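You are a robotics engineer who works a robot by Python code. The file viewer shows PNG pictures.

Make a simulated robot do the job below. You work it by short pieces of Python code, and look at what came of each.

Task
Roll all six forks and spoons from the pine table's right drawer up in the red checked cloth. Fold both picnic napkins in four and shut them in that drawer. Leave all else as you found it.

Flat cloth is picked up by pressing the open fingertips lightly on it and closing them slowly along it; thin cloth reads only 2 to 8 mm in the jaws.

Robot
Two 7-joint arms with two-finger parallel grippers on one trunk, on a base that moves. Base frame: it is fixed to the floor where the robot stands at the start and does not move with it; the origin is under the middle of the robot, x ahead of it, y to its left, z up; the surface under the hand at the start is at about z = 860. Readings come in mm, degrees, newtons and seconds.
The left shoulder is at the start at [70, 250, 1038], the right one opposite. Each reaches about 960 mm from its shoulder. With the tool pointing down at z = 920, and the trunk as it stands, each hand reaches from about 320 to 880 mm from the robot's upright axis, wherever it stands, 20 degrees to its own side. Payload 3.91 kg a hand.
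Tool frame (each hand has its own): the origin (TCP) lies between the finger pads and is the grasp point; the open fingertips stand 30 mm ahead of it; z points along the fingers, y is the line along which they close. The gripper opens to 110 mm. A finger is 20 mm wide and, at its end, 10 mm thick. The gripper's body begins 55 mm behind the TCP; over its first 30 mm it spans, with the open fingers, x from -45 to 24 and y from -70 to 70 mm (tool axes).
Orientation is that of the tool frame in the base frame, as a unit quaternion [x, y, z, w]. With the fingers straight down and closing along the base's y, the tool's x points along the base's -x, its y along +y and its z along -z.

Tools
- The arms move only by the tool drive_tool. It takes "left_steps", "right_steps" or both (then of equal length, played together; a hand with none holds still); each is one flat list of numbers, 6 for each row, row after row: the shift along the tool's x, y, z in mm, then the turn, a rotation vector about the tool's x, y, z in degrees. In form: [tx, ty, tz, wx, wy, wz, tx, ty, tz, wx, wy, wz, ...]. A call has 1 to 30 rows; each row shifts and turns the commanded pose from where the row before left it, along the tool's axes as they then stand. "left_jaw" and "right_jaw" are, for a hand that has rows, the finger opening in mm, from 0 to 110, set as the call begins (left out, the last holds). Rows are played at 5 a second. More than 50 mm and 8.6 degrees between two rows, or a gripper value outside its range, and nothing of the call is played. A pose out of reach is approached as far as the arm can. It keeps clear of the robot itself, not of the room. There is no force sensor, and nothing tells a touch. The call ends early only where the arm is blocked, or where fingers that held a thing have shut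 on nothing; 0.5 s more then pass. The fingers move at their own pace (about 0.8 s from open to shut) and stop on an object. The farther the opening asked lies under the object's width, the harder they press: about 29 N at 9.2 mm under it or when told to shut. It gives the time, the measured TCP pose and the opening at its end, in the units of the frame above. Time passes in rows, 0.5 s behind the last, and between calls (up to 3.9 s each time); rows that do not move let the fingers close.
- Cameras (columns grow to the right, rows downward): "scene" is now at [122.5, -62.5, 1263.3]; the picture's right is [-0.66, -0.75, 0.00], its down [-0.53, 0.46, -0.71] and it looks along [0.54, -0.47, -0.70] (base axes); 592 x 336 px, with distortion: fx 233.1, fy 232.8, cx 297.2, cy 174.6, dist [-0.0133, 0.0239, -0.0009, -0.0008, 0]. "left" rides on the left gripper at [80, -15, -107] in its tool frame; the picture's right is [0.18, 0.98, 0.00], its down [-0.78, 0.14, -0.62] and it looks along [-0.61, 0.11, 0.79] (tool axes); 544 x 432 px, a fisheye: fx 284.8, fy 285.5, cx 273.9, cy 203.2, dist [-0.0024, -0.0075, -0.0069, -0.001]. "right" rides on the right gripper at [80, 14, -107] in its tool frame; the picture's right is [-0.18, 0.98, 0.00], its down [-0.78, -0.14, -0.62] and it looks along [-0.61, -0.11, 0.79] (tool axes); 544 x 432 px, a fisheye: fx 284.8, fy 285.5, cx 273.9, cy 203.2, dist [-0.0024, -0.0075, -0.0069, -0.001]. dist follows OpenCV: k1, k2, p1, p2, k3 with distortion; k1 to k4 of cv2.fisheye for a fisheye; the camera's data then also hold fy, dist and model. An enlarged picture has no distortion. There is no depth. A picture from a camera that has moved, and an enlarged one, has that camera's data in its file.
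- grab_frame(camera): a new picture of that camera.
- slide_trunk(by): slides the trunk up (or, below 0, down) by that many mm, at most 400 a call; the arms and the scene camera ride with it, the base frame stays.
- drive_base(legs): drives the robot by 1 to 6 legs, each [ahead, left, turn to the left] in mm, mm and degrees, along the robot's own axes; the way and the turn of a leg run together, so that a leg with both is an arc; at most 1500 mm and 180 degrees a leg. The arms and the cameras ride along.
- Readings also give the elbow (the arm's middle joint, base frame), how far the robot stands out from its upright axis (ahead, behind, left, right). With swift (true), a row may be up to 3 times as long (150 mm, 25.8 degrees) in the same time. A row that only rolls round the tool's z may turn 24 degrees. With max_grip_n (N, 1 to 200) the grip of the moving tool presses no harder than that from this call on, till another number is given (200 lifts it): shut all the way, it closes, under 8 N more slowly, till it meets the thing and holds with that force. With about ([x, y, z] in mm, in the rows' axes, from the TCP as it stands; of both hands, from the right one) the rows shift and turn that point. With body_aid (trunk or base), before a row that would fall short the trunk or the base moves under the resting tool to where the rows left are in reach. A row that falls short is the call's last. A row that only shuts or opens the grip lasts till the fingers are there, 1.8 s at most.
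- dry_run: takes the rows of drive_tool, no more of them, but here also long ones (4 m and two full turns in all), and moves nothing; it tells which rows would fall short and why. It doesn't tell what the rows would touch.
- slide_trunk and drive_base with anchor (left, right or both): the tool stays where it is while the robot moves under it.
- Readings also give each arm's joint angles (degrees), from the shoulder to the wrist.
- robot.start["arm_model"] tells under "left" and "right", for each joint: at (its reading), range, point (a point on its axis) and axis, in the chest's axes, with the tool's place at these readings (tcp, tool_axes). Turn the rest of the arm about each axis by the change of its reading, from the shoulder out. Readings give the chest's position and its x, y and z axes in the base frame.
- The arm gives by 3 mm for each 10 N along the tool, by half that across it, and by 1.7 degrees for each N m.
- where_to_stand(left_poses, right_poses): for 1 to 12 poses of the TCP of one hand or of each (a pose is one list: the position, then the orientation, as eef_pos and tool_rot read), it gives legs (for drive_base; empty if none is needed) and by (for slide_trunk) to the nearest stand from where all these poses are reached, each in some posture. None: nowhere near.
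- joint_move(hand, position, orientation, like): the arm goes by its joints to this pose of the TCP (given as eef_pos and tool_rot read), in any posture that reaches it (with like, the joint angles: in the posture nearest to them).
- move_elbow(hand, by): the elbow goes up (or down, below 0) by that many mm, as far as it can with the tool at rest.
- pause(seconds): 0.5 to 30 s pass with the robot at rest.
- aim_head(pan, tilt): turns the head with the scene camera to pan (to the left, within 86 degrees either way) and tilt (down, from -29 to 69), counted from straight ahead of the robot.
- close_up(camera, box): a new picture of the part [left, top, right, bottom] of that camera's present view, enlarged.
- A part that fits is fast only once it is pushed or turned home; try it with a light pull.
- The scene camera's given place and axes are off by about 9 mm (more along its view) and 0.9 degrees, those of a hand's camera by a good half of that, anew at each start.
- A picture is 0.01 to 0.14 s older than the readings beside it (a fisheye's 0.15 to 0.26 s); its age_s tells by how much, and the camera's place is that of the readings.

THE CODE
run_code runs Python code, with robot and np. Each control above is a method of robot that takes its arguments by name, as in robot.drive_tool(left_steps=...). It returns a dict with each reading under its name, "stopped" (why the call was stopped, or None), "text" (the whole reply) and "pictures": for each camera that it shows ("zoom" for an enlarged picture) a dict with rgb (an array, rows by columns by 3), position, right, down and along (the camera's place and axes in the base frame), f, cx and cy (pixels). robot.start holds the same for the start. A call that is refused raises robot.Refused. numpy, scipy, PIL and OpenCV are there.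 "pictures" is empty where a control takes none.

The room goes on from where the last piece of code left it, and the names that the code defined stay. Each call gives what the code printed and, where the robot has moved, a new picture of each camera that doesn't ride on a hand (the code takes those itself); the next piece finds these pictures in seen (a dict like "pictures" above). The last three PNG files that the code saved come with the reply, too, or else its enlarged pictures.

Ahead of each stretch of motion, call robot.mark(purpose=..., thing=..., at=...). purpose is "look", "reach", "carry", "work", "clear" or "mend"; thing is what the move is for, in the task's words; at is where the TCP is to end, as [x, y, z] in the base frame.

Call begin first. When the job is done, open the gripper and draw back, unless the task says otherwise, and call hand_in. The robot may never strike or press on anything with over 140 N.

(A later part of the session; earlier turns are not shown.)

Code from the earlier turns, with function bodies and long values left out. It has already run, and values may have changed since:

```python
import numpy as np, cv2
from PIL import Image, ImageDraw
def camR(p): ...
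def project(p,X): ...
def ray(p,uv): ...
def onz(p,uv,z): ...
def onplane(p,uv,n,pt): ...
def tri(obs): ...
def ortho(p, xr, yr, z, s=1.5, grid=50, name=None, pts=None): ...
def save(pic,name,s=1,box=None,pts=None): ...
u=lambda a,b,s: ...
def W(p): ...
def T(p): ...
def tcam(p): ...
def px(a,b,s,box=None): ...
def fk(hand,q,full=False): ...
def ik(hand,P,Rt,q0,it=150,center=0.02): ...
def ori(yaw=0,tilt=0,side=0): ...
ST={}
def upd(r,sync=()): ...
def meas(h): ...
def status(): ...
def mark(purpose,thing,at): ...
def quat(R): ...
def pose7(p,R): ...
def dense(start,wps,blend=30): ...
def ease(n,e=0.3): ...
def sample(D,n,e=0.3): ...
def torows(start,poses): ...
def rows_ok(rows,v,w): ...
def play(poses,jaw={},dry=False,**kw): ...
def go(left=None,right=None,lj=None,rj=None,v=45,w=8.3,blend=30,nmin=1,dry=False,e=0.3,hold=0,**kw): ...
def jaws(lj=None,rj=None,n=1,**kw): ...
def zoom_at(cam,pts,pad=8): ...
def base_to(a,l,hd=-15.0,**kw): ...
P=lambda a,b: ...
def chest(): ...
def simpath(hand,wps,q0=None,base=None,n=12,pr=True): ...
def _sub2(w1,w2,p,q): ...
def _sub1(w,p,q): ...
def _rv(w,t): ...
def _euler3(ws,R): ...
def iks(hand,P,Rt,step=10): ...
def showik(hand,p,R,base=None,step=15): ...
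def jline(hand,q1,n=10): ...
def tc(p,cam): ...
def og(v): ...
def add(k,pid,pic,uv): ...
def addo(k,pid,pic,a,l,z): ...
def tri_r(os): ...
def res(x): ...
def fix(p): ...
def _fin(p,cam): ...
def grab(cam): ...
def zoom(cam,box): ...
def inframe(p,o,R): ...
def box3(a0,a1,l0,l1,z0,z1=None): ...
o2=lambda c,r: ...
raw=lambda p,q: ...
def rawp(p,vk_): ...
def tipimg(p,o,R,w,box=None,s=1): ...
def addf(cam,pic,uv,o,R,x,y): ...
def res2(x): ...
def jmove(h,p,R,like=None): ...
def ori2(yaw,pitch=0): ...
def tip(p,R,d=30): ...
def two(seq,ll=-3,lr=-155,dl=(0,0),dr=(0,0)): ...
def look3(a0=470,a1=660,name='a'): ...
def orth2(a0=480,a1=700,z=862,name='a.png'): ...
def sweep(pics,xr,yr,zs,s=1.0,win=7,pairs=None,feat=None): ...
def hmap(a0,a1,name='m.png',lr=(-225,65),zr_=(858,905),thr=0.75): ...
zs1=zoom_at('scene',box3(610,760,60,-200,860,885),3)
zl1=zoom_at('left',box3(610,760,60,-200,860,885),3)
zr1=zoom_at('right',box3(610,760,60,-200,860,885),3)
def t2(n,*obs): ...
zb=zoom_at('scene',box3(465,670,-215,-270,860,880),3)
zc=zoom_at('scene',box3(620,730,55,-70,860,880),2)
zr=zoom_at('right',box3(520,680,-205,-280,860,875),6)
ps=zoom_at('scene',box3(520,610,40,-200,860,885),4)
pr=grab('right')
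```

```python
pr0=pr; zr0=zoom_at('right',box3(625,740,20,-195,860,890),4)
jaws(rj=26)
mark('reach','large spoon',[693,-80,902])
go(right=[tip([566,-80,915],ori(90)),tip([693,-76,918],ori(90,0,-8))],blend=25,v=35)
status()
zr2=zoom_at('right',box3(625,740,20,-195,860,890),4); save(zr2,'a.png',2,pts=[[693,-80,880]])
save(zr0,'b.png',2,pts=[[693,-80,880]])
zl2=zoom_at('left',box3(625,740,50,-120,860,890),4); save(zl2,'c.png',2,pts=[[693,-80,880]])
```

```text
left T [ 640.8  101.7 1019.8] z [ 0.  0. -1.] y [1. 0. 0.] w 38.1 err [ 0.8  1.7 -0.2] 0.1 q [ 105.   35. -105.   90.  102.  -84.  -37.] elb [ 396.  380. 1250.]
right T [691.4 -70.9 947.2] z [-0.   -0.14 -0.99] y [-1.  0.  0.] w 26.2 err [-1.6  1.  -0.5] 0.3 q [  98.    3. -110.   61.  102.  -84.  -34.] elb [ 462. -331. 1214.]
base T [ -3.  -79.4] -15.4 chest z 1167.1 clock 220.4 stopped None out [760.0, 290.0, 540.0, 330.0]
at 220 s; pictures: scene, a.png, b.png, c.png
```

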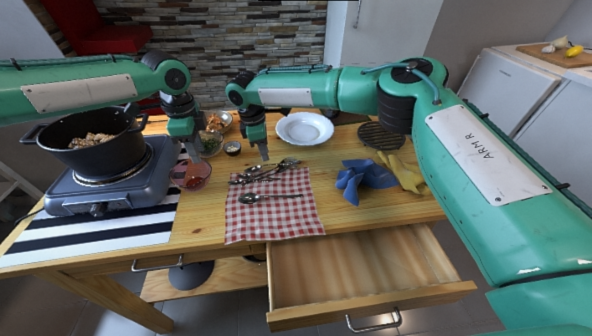

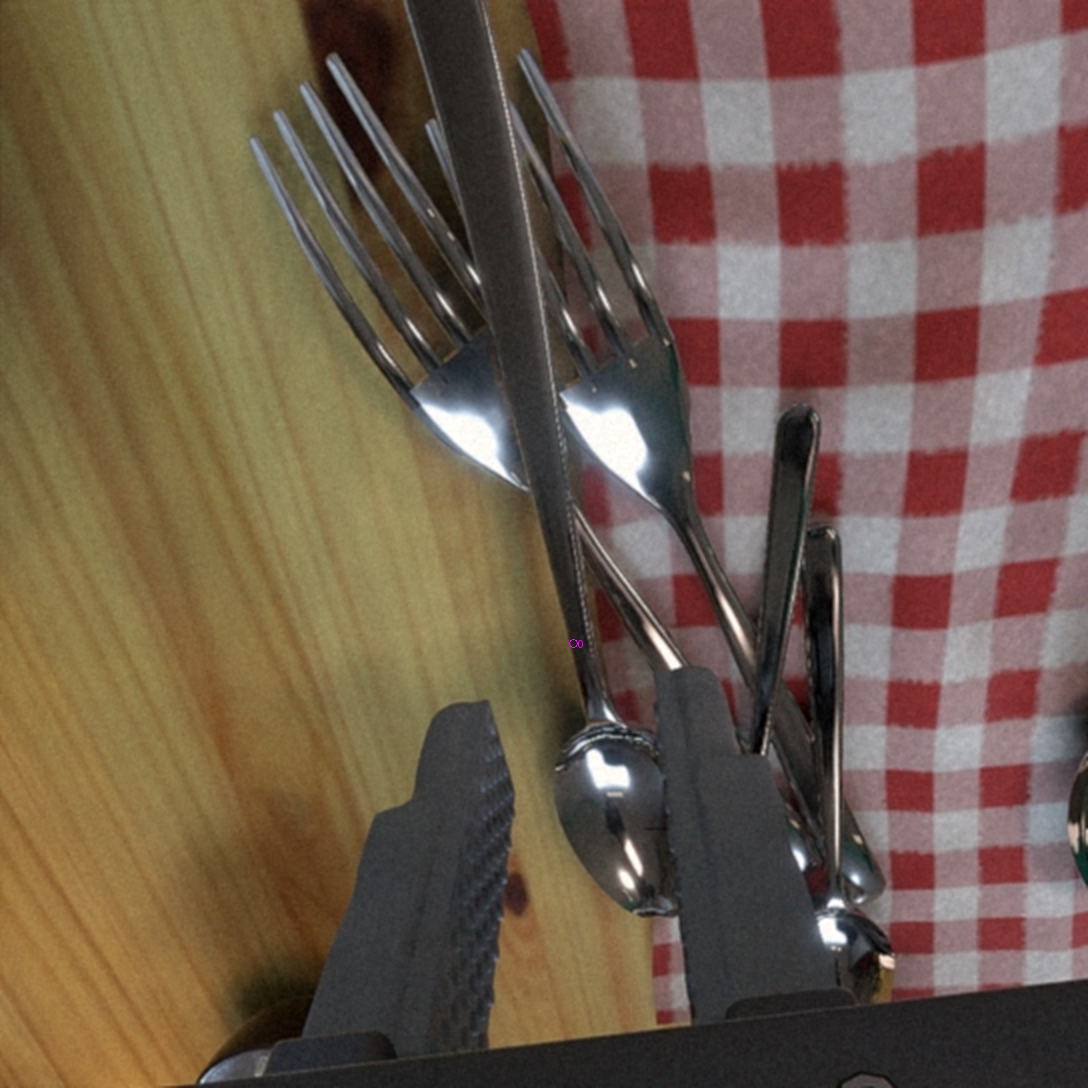

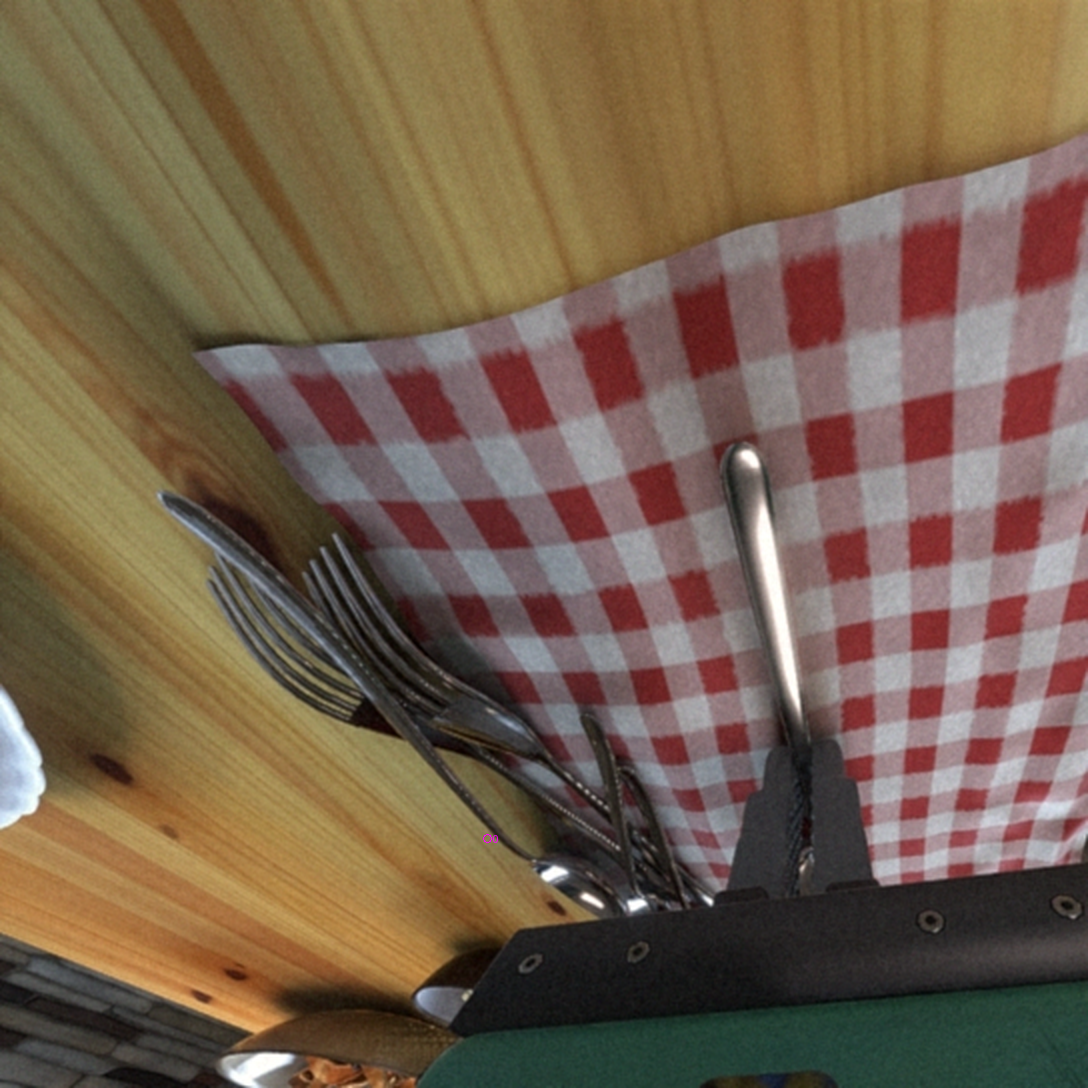

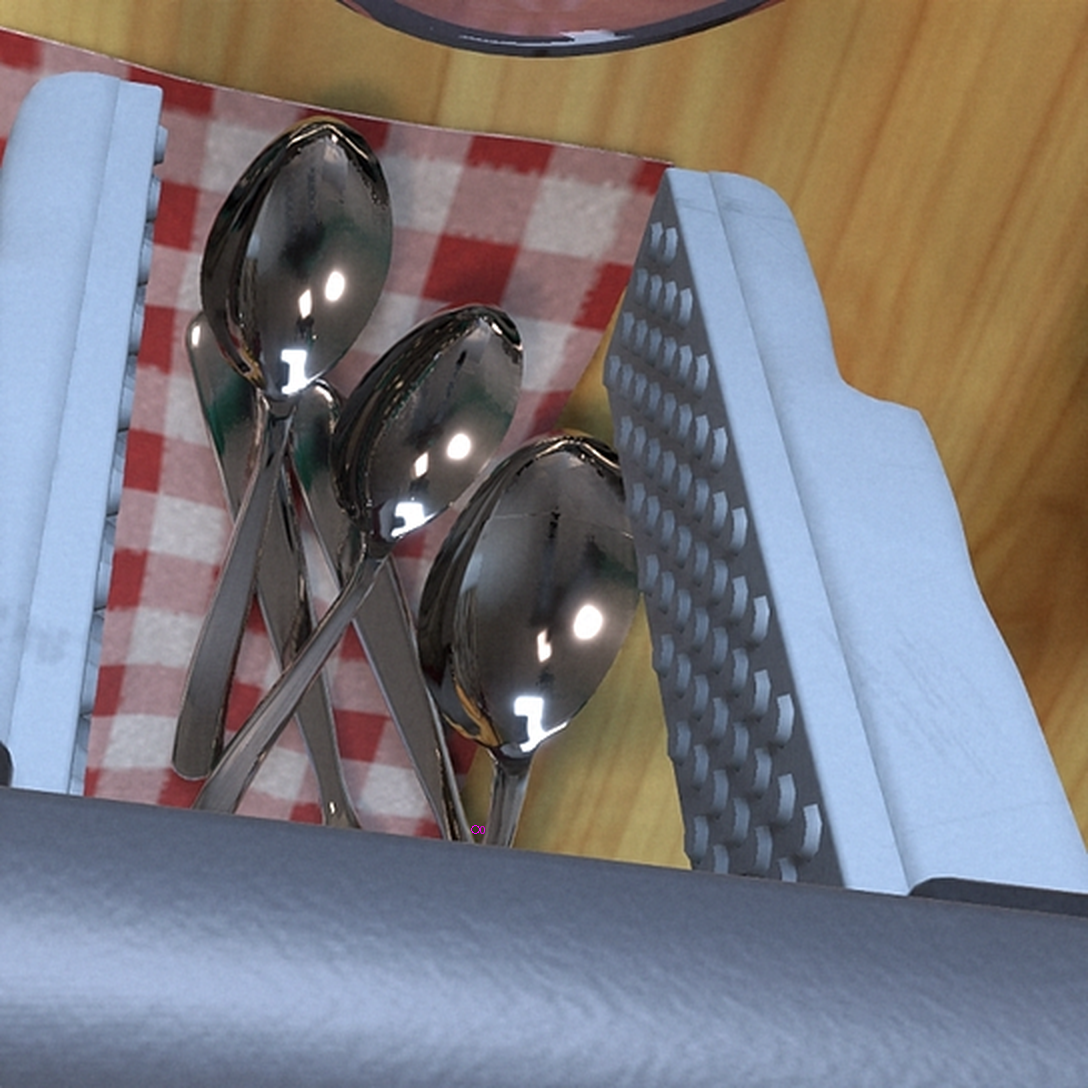

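```python
def side_view(p,a0,a1,l0,l1,z0=850,z1=900,s=5):
    ls=np.arange(l0,l1,-1/s); zs=np.arange(z1,z0,-1/s); Zz,Ll=np.meshgrid(zs,ls,indexing='ij'); Aa=a0+(a1-a0)*(Ll-l0)/(l1-l0)
    uv=project(p,np.stack([Aa,Ll,Zz],-1)).astype(np.float32); im=cv2.remap(np.ascontiguousarray(p['rgb']),uv[...,0],uv[...,1],cv2.INTER_CUBIC)
    for z in range(z0+10,z1,10): r=int((z1-z)*s); cv2.line(im,(0,r),(im.shape[1],r),(0,255,255),1); cv2.putText(im,str(z),(2,r-2),0,.45,(255,255,255),1)
    return im
zsB=zoom_at('scene',box3(540,590,30,-190,860,880),2); zsA=zoom_at('scene',box3(630,715,55,-195,860,890),2)
Image.fromarray(np.vstack([side_view(zsB,564.5,564.5,25,-195),side_view(zsA,693,693,10,-210),side_view(zsA,644,642,60,-160),side_view(zs1,676,636,30,-190)])).save('a.png')
Image.fromarray(np.vstack([ortho(zr2,(620,740),(-200,50),880,4.4,grid=20),ortho(zr2,(620,740),(-200,50),865,4.4,grid=20)])).save('b.png')
zrB=zoom_at('right',box3(540,590,30,-190,860,880),2); save(zrB,'c.png',2)
```

```text
at 220 s; pictures: a.png, b.png, c.png
```

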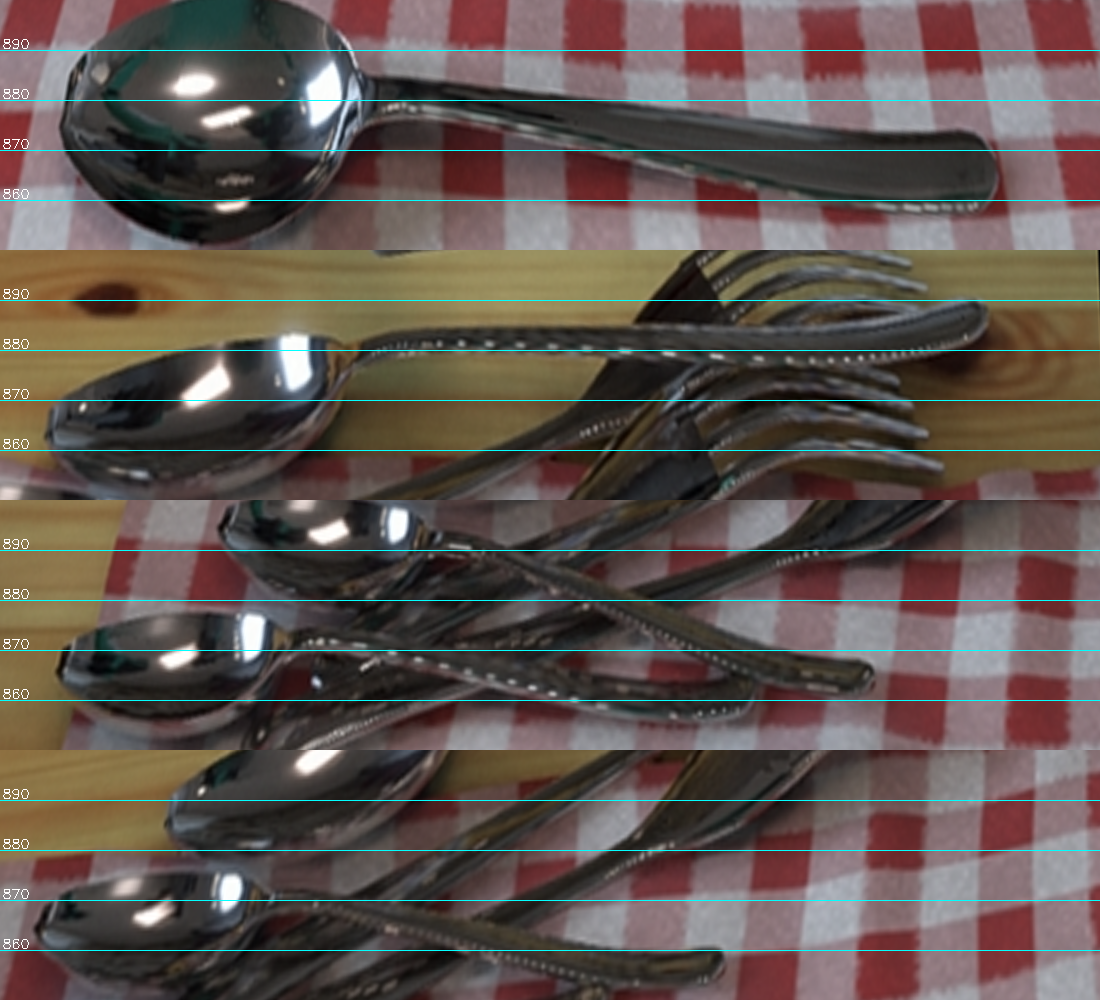

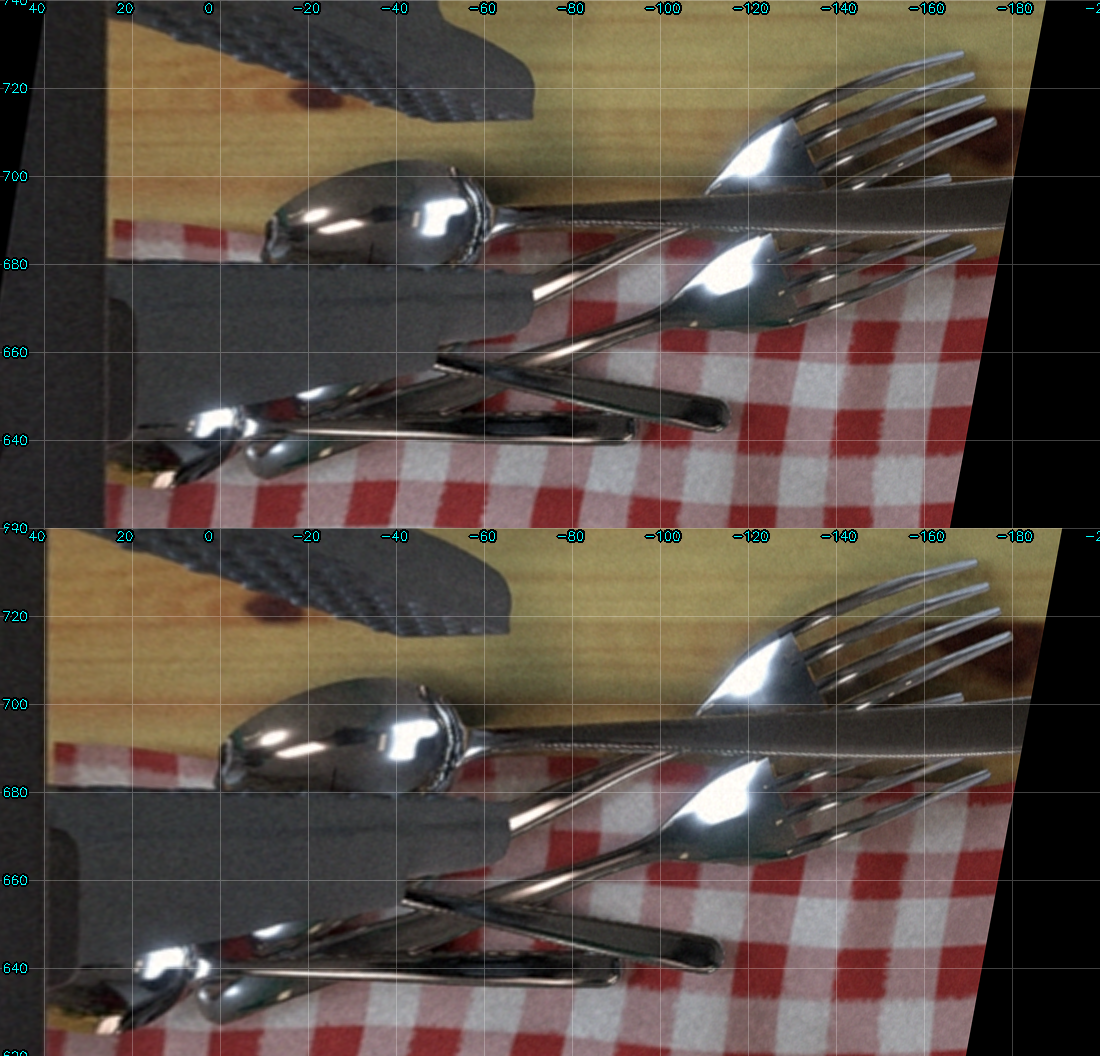

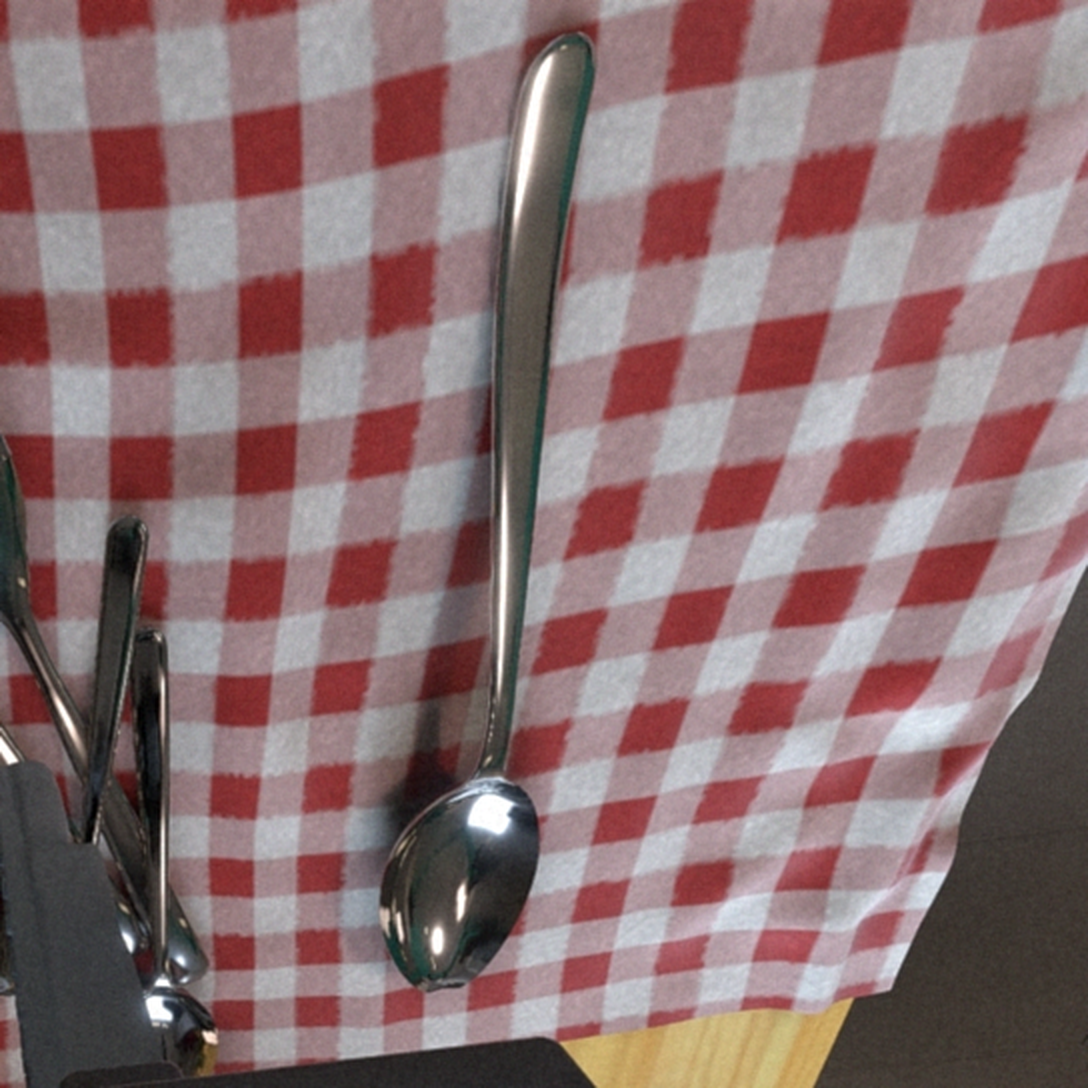

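```python
for n,Xs,uv in (('tip',[564.5,12.6,876.4],(445,990)),('heel',[564.5,-48,880],(492,775)),('end',[564.5,-174.6,865.6],(575,33))):
    X,e=tri([(zsB,project(zsB,Xs)),(zrB,px(*uv,2))]); print(n,X.round(1),e)
R1=ori(91.5,0,-8)
go(right=[tip([692.5,-80,875.5],R1)],v=25)
jaws(rj=0)
print('w',ST['right_width'],meas('right')[0])
assert ST['right_width']>2.5
mark('carry','large spoon',[566,-68,910])
go(right=[tip([692.5,-76,915],R1),tip([566,-68,915],ori(90)),tip([566,-68,892],ori(90))],blend=25,v=35)
status()
ps=zoom_at('scene',box3(530,610,30,-190,860,905),4); save(ps,'a.png',2)
pr=zoom_at('right',box3(530,600,20,-190,860,900),4); save(pr,'b.png',1.5)
pl=zoom_at('left',box3(530,600,30,-100,860,900),4); save(pl,'c.png',1.5)
```

```text
tip [567.7  13.3 872.5] [0.1, 0.1]
heel [567.4 -48.2 876.3] [0.5, 0.5]
end [ 566.2 -173.9  863.3] [1.0, 1.0]
w 5.3 [691.3734137  -75.01548388 904.5       ]
left T [ 641.   101.8 1018.9] z [ 0.  0. -1.] y [1. 0. 0.] w 38.1 err [ 1.   1.8 -1.1] 0.1 q [ 105.   35. -105.   90.  102.  -84.  -37.] elb [ 396.  381. 1250.]
right T [565.4 -67.1 921.7] z [-0.01 -0.   -1.  ] y [-1.    0.    0.01] w 5.3 err [-0.6  0.9 -0.3] 0.4 q [  99.   14. -109.   92.   98.  -73.  -14.] elb [ 455. -406. 1220.]
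base T [ -3.  -79.4] -15.4 chest z 1168.0 clock 224.3 stopped None out [700.0, 290.0, 540.0, 400.0]
at 224 s; pictures: scene, a.png, b.png, c.png
```

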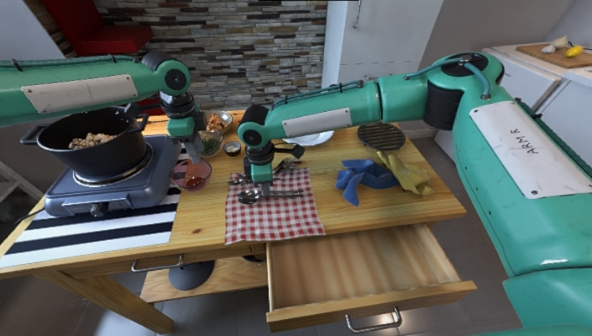

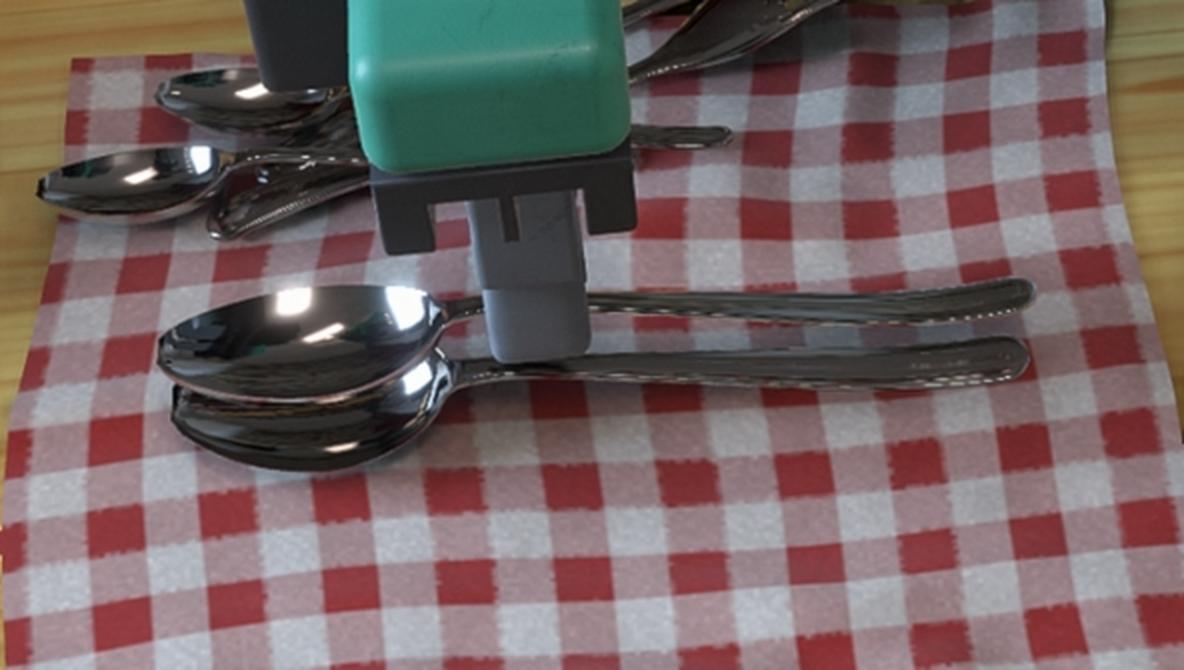

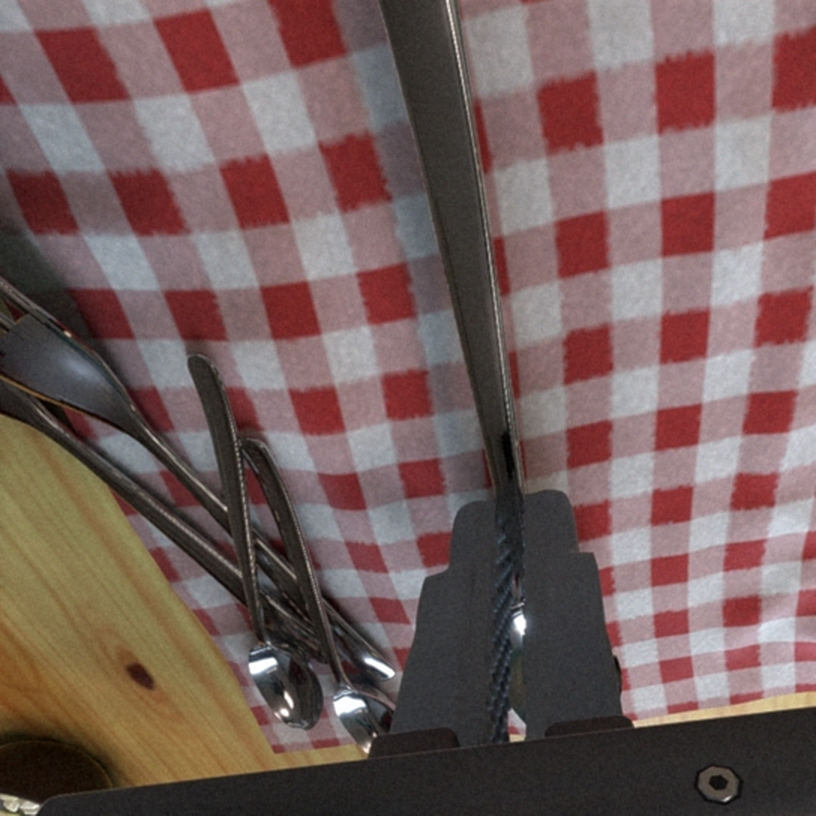

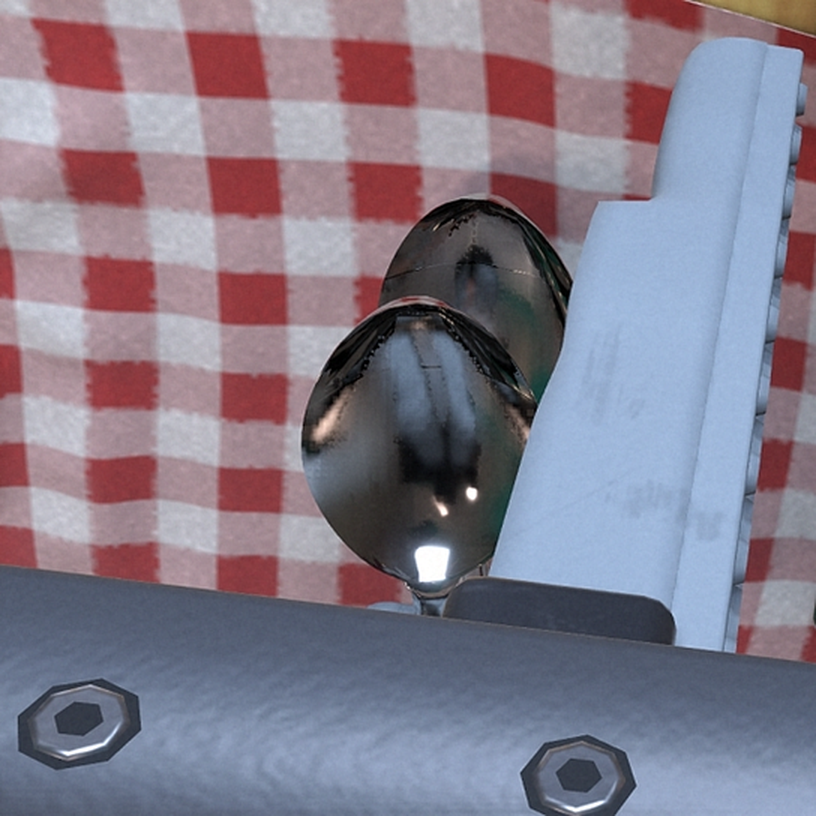

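```python
go(right=[tip([567.5,-69,879.5],ori(90))],v=20)
jaws(rj=15)
mark('reach','small spoon',[661.5,-34,896])
go(right=[tip([567.5,-69,908],ori(90)),tip([662,-35,897],ori(78.5))],blend=20,v=35)
status()
zr3=zoom_at('right',box3(625,700,35,-120,860,875),4)
Image.fromarray(np.vstack([ortho(zr3,(615,700),(-130,50),870,6,grid=10),ortho(zr3,(615,700),(-130,50),863,6,grid=10)])).save('b.png')
ps=zoom_at('scene',box3(540,700,50,-190,860,880),3); save(ps,'a.png',2)
zl3=zoom_at('left',box3(625,700,50,-60,860,875),4); save(zl3,'c.png',1.5)
```

```text
left T [ 640.8  102.  1019.2] z [ 0.  0. -1.] y [1. 0. 0.] w 38.1 err [ 0.8  2.  -0.8] 0.1 q [ 105.   35. -105.   90.  102.  -84.  -37.] elb [ 396.  381. 1250.]
right T [661.6 -34.4 927.1] z [-0. -0. -1.] y [-0.98  0.2   0.  ] w 15.4 err [-0.4  0.6  0.1] 0.3 q [  96.    4. -107.   67.  102.  -77.  -17.] elb [ 464. -341. 1201.]
base T [ -3.  -79.4] -15.4 chest z 1167.2 clock 226.9 stopped None out [730.0, 290.0, 540.0, 340.0]
at 227 s; pictures: scene, b.png, a.png, c.png
```

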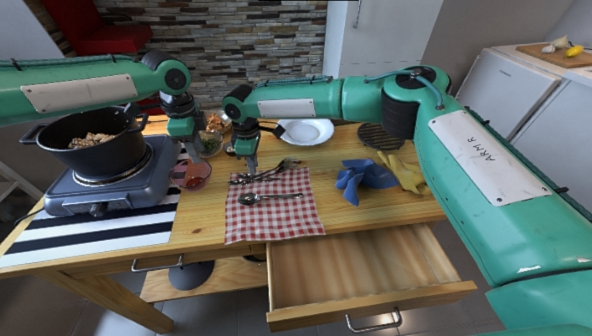

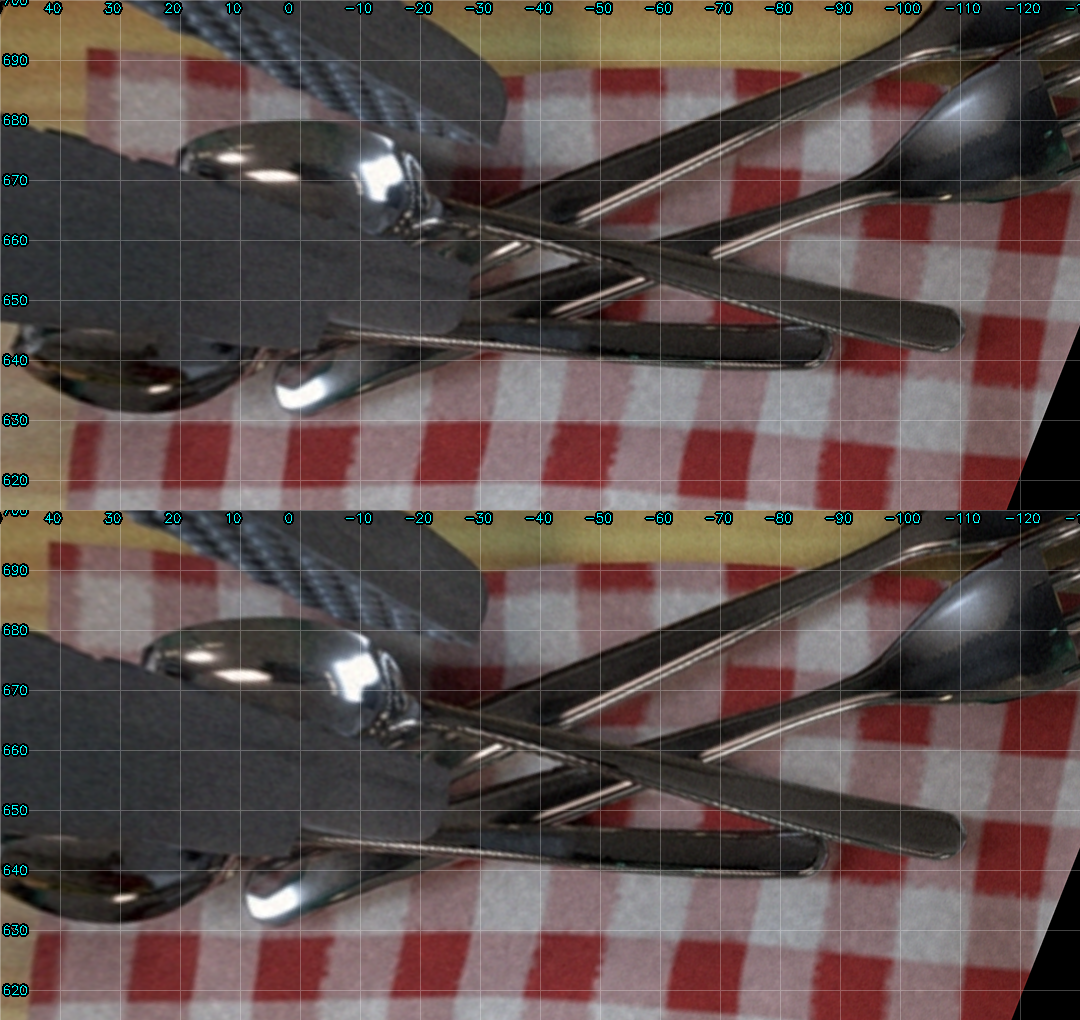

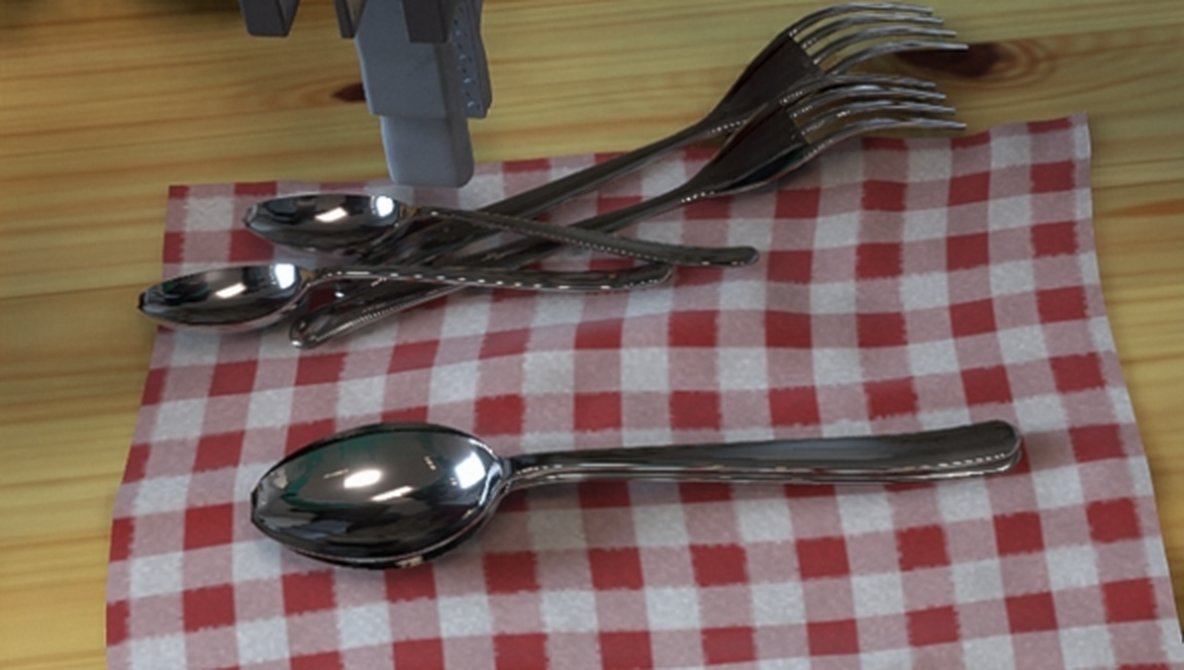

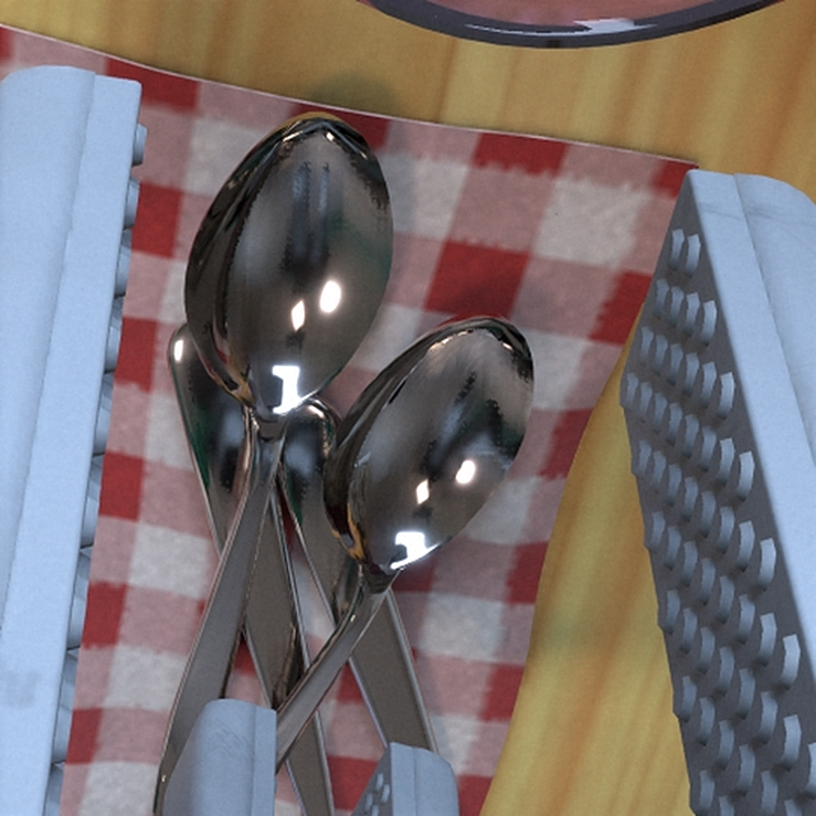

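```python
R1=ori(77)
go(right=[tip([662.8,-35,866.5],R1)],v=20)
jaws(rj=0)
print('w',ST['right_width'],meas('right')[0])
assert ST['right_width']>1.5
mark('carry','small spoon',[567,-52,914])
go(right=[tip([662.8,-35,905],R1),tip([567.5,-52,912],ori(90)),tip([567.5,-52,896],ori(90))],blend=20,v=30)
status()
ps=zoom_at('scene',box3(540,700,50,-190,860,900),3); save(ps,'a.png',2)
pl=zoom_at('left',box3(530,600,30,-100,860,900),4); save(pl,'c.png',1.5)
```

```text
w 4.6 [662.17766534 -35.21575678 896.5       ]
left T [ 641.   101.7 1019.1] z [ 0.  0. -1.] y [1. 0. 0.] w 38.1 err [ 1.   1.7 -0.9] 0.1 q [ 105.   35. -105.   89.  102.  -84.  -37.] elb [ 396.  380. 1250.]
right T [566.3 -51.8 925.7] z [-0. -0. -1.] y [-1.  0.  0.] w 4.6 err [-1.2  0.2 -0.3] 0.3 q [  99.   12. -108.   90.   99.  -74.  -14.] elb [ 456. -393. 1220.]
base T [ -3.  -79.4] -15.4 chest z 1167.0 clock 229.9 stopped None out [700.0, 290.0, 540.0, 380.0]
at 230 s; pictures: scene, a.png, c.png
```

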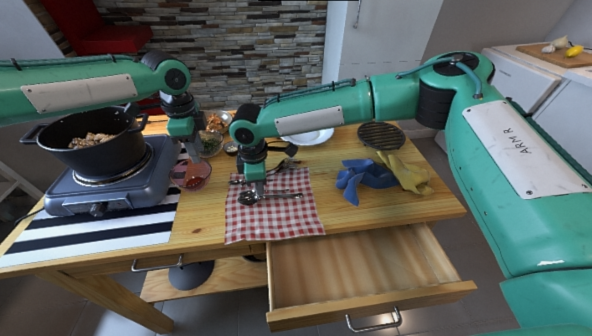

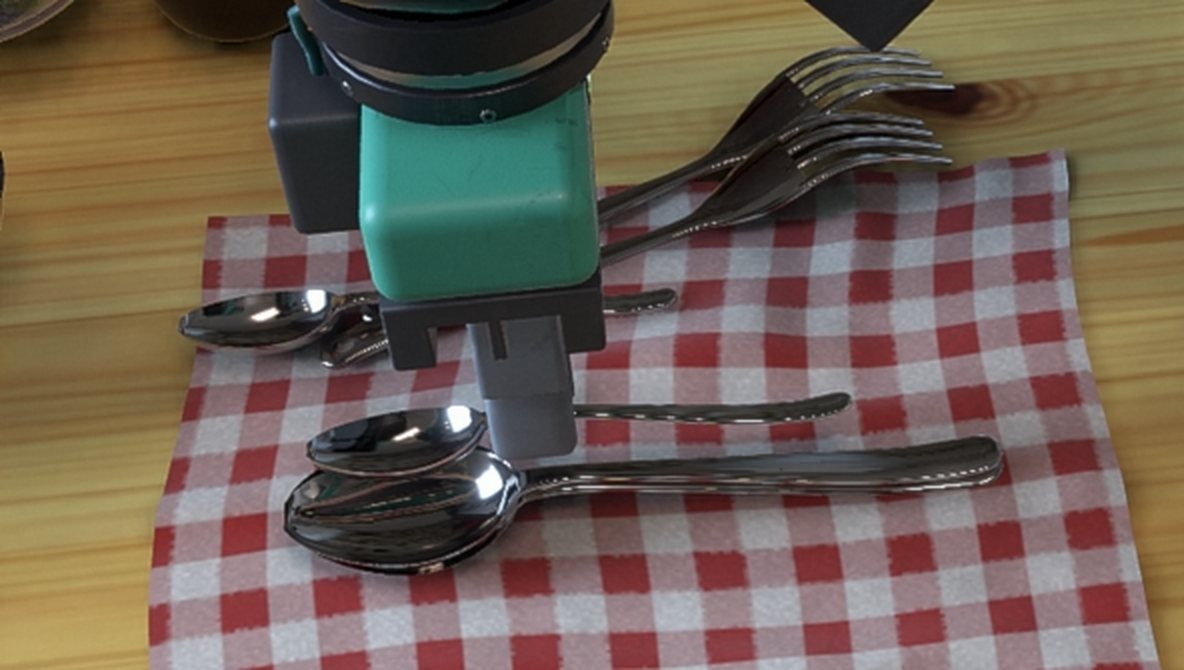

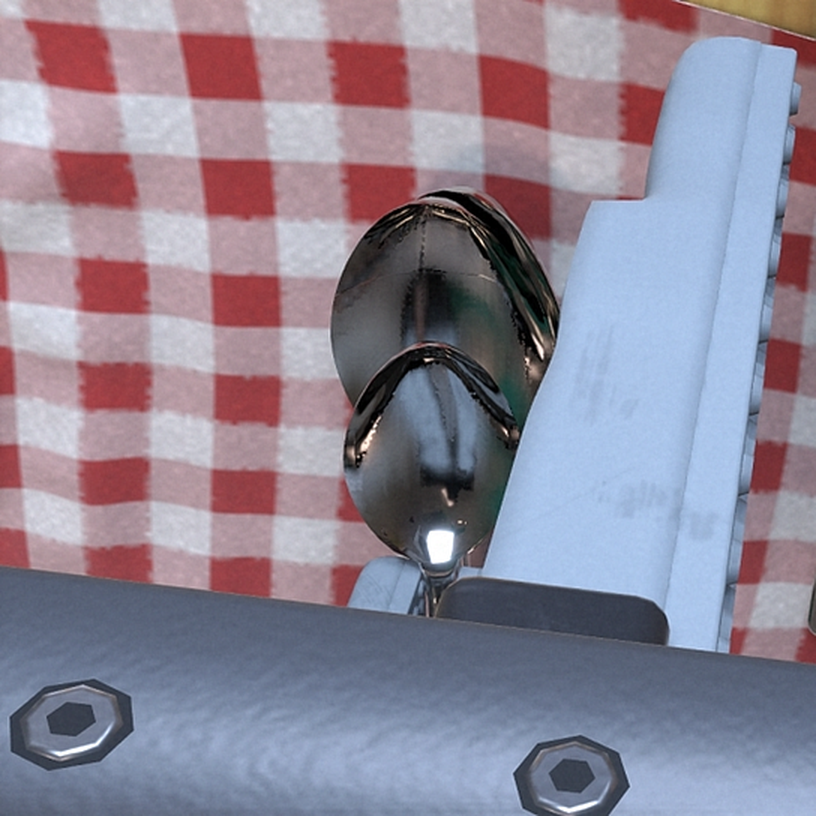

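```python
go(right=[tip([567,-56,882],ori(90))],v=20)
jaws(rj=15)
mark('reach','small spoon',[645,-11,896])
go(right=[tip([567,-56,910],ori(90)),tip([645,-12,897],ori(88))],blend=20,v=35)
status()
zr3=zoom_at('right',box3(625,700,50,-100,860,875),4)
Image.fromarray(np.vstack([ortho(zr3,(615,700),(-120,60),870,6,grid=10),ortho(zr3,(615,700),(-120,60),863,6,grid=10)])).save('b.png')
ps=zoom_at('scene',box3(540,700,50,-190,860,880),3); save(ps,'a.png',2)
```

```text
left T [ 640.5  101.7 1019.4] z [ 0.  0. -1.] y [1. 0. 0.] w 38.1 err [ 0.5  1.7 -0.6] 0.1 q [ 105.   35. -105.   90.  102.  -84.  -37.] elb [ 396.  380. 1250.]
right T [644.3 -11.8 926.7] z [-0.  0. -1.] y [-1.    0.04  0.  ] w 14.6 err [-0.7  0.2 -0.3] 0.1 q [  95.    3. -106.   69.  101.  -77.  -24.] elb [ 464. -330. 1199.]
base T [ -3.  -79.4] -15.4 chest z 1166.8 clock 232.7 stopped None out [710.0, 290.0, 540.0, 330.0]
at 233 s; pictures: scene, b.png, a.png
```

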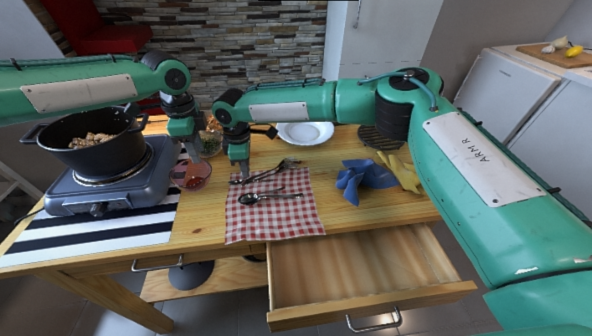

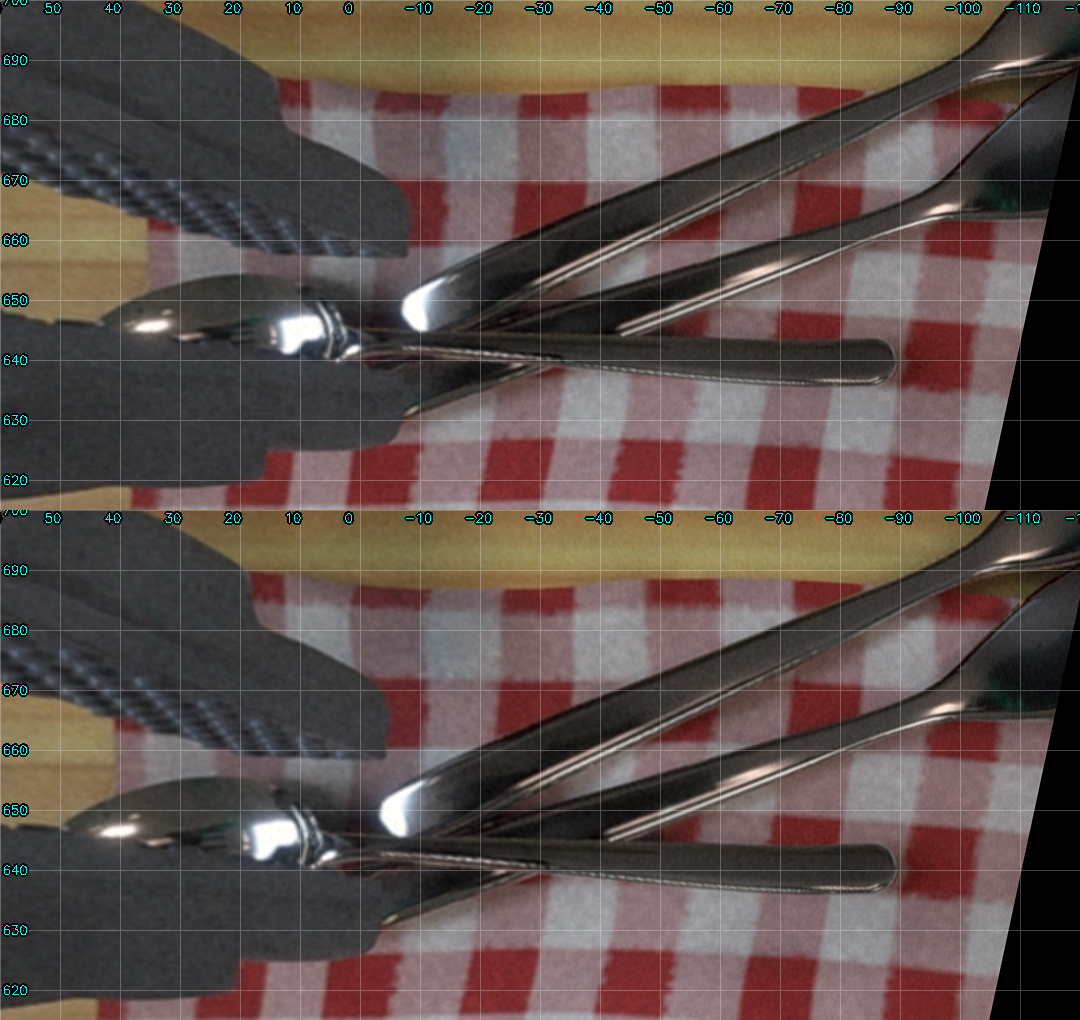

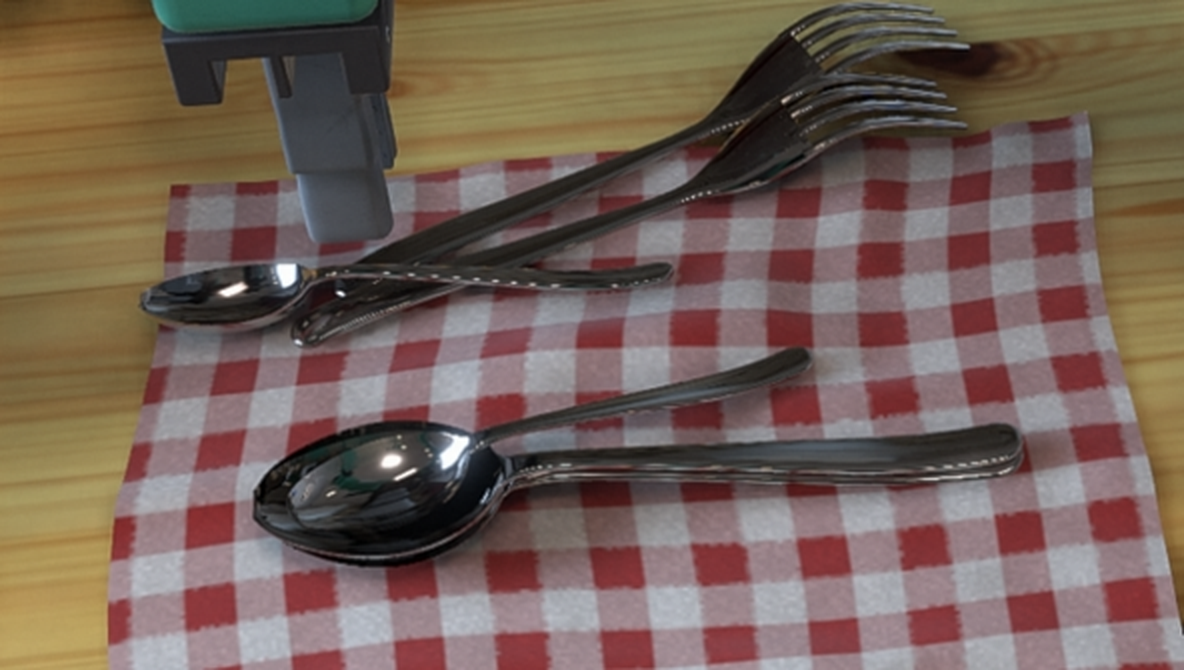

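```python
R1=ori(88)
go(right=[tip([643.5,-12,866.3],R1)],v=20)
jaws(rj=0)
print('w',ST['right_width'],meas('right')[0])
assert 1.5<ST['right_width']<9
mark('carry','small spoon',[569,-56,914])
go(right=[tip([643.5,-12,908],R1),tip([570,-56,912],ori(95)),tip([570,-56,884],ori(95))],blend=20,v=28)
print('w',ST['right_width'])
jaws(rj=16)
mark('reach','fork',[660,-80,891])
go(right=[tip([570,-56,910],ori(95)),tip([660,-80,897],ori(107))],blend=20,v=35)
status()
zr3=zoom_at('right',box3(625,735,10,-185,860,880),4)
Image.fromarray(np.vstack([ortho(zr3,(615,740),(-190,20),864,5,grid=10)])).save('b.png')
ps=zoom_at('scene',box3(540,740,50,-190,860,880),3); save(ps,'a.png',2)
```

```text
w 4.5 [642.21332811 -12.09508986 896.        ]
w 4.5
left T [ 640.6  101.7 1019.4] z [ 0.  0. -1.] y [1. 0. 0.] w 38.1 err [ 0.6  1.7 -0.6] 0.1 q [ 105.   35. -105.   90.  102.  -84.  -37.] elb [ 396.  381. 1250.]
right T [659.3 -79.7 926.8] z [-0.01 -0.   -1.  ] y [-0.96 -0.29  0.01] w 16.3 err [-0.7  0.3 -0.2] 0.5 q [  95.   10. -106.   73.  100.  -77.  -46.] elb [ 460. -385. 1199.]
base T [ -3.  -79.4] -15.4 chest z 1167.8 clock 238.0 stopped None out [730.0, 290.0, 540.0, 380.0]
at 238 s; pictures: scene, b.png, a.png
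```

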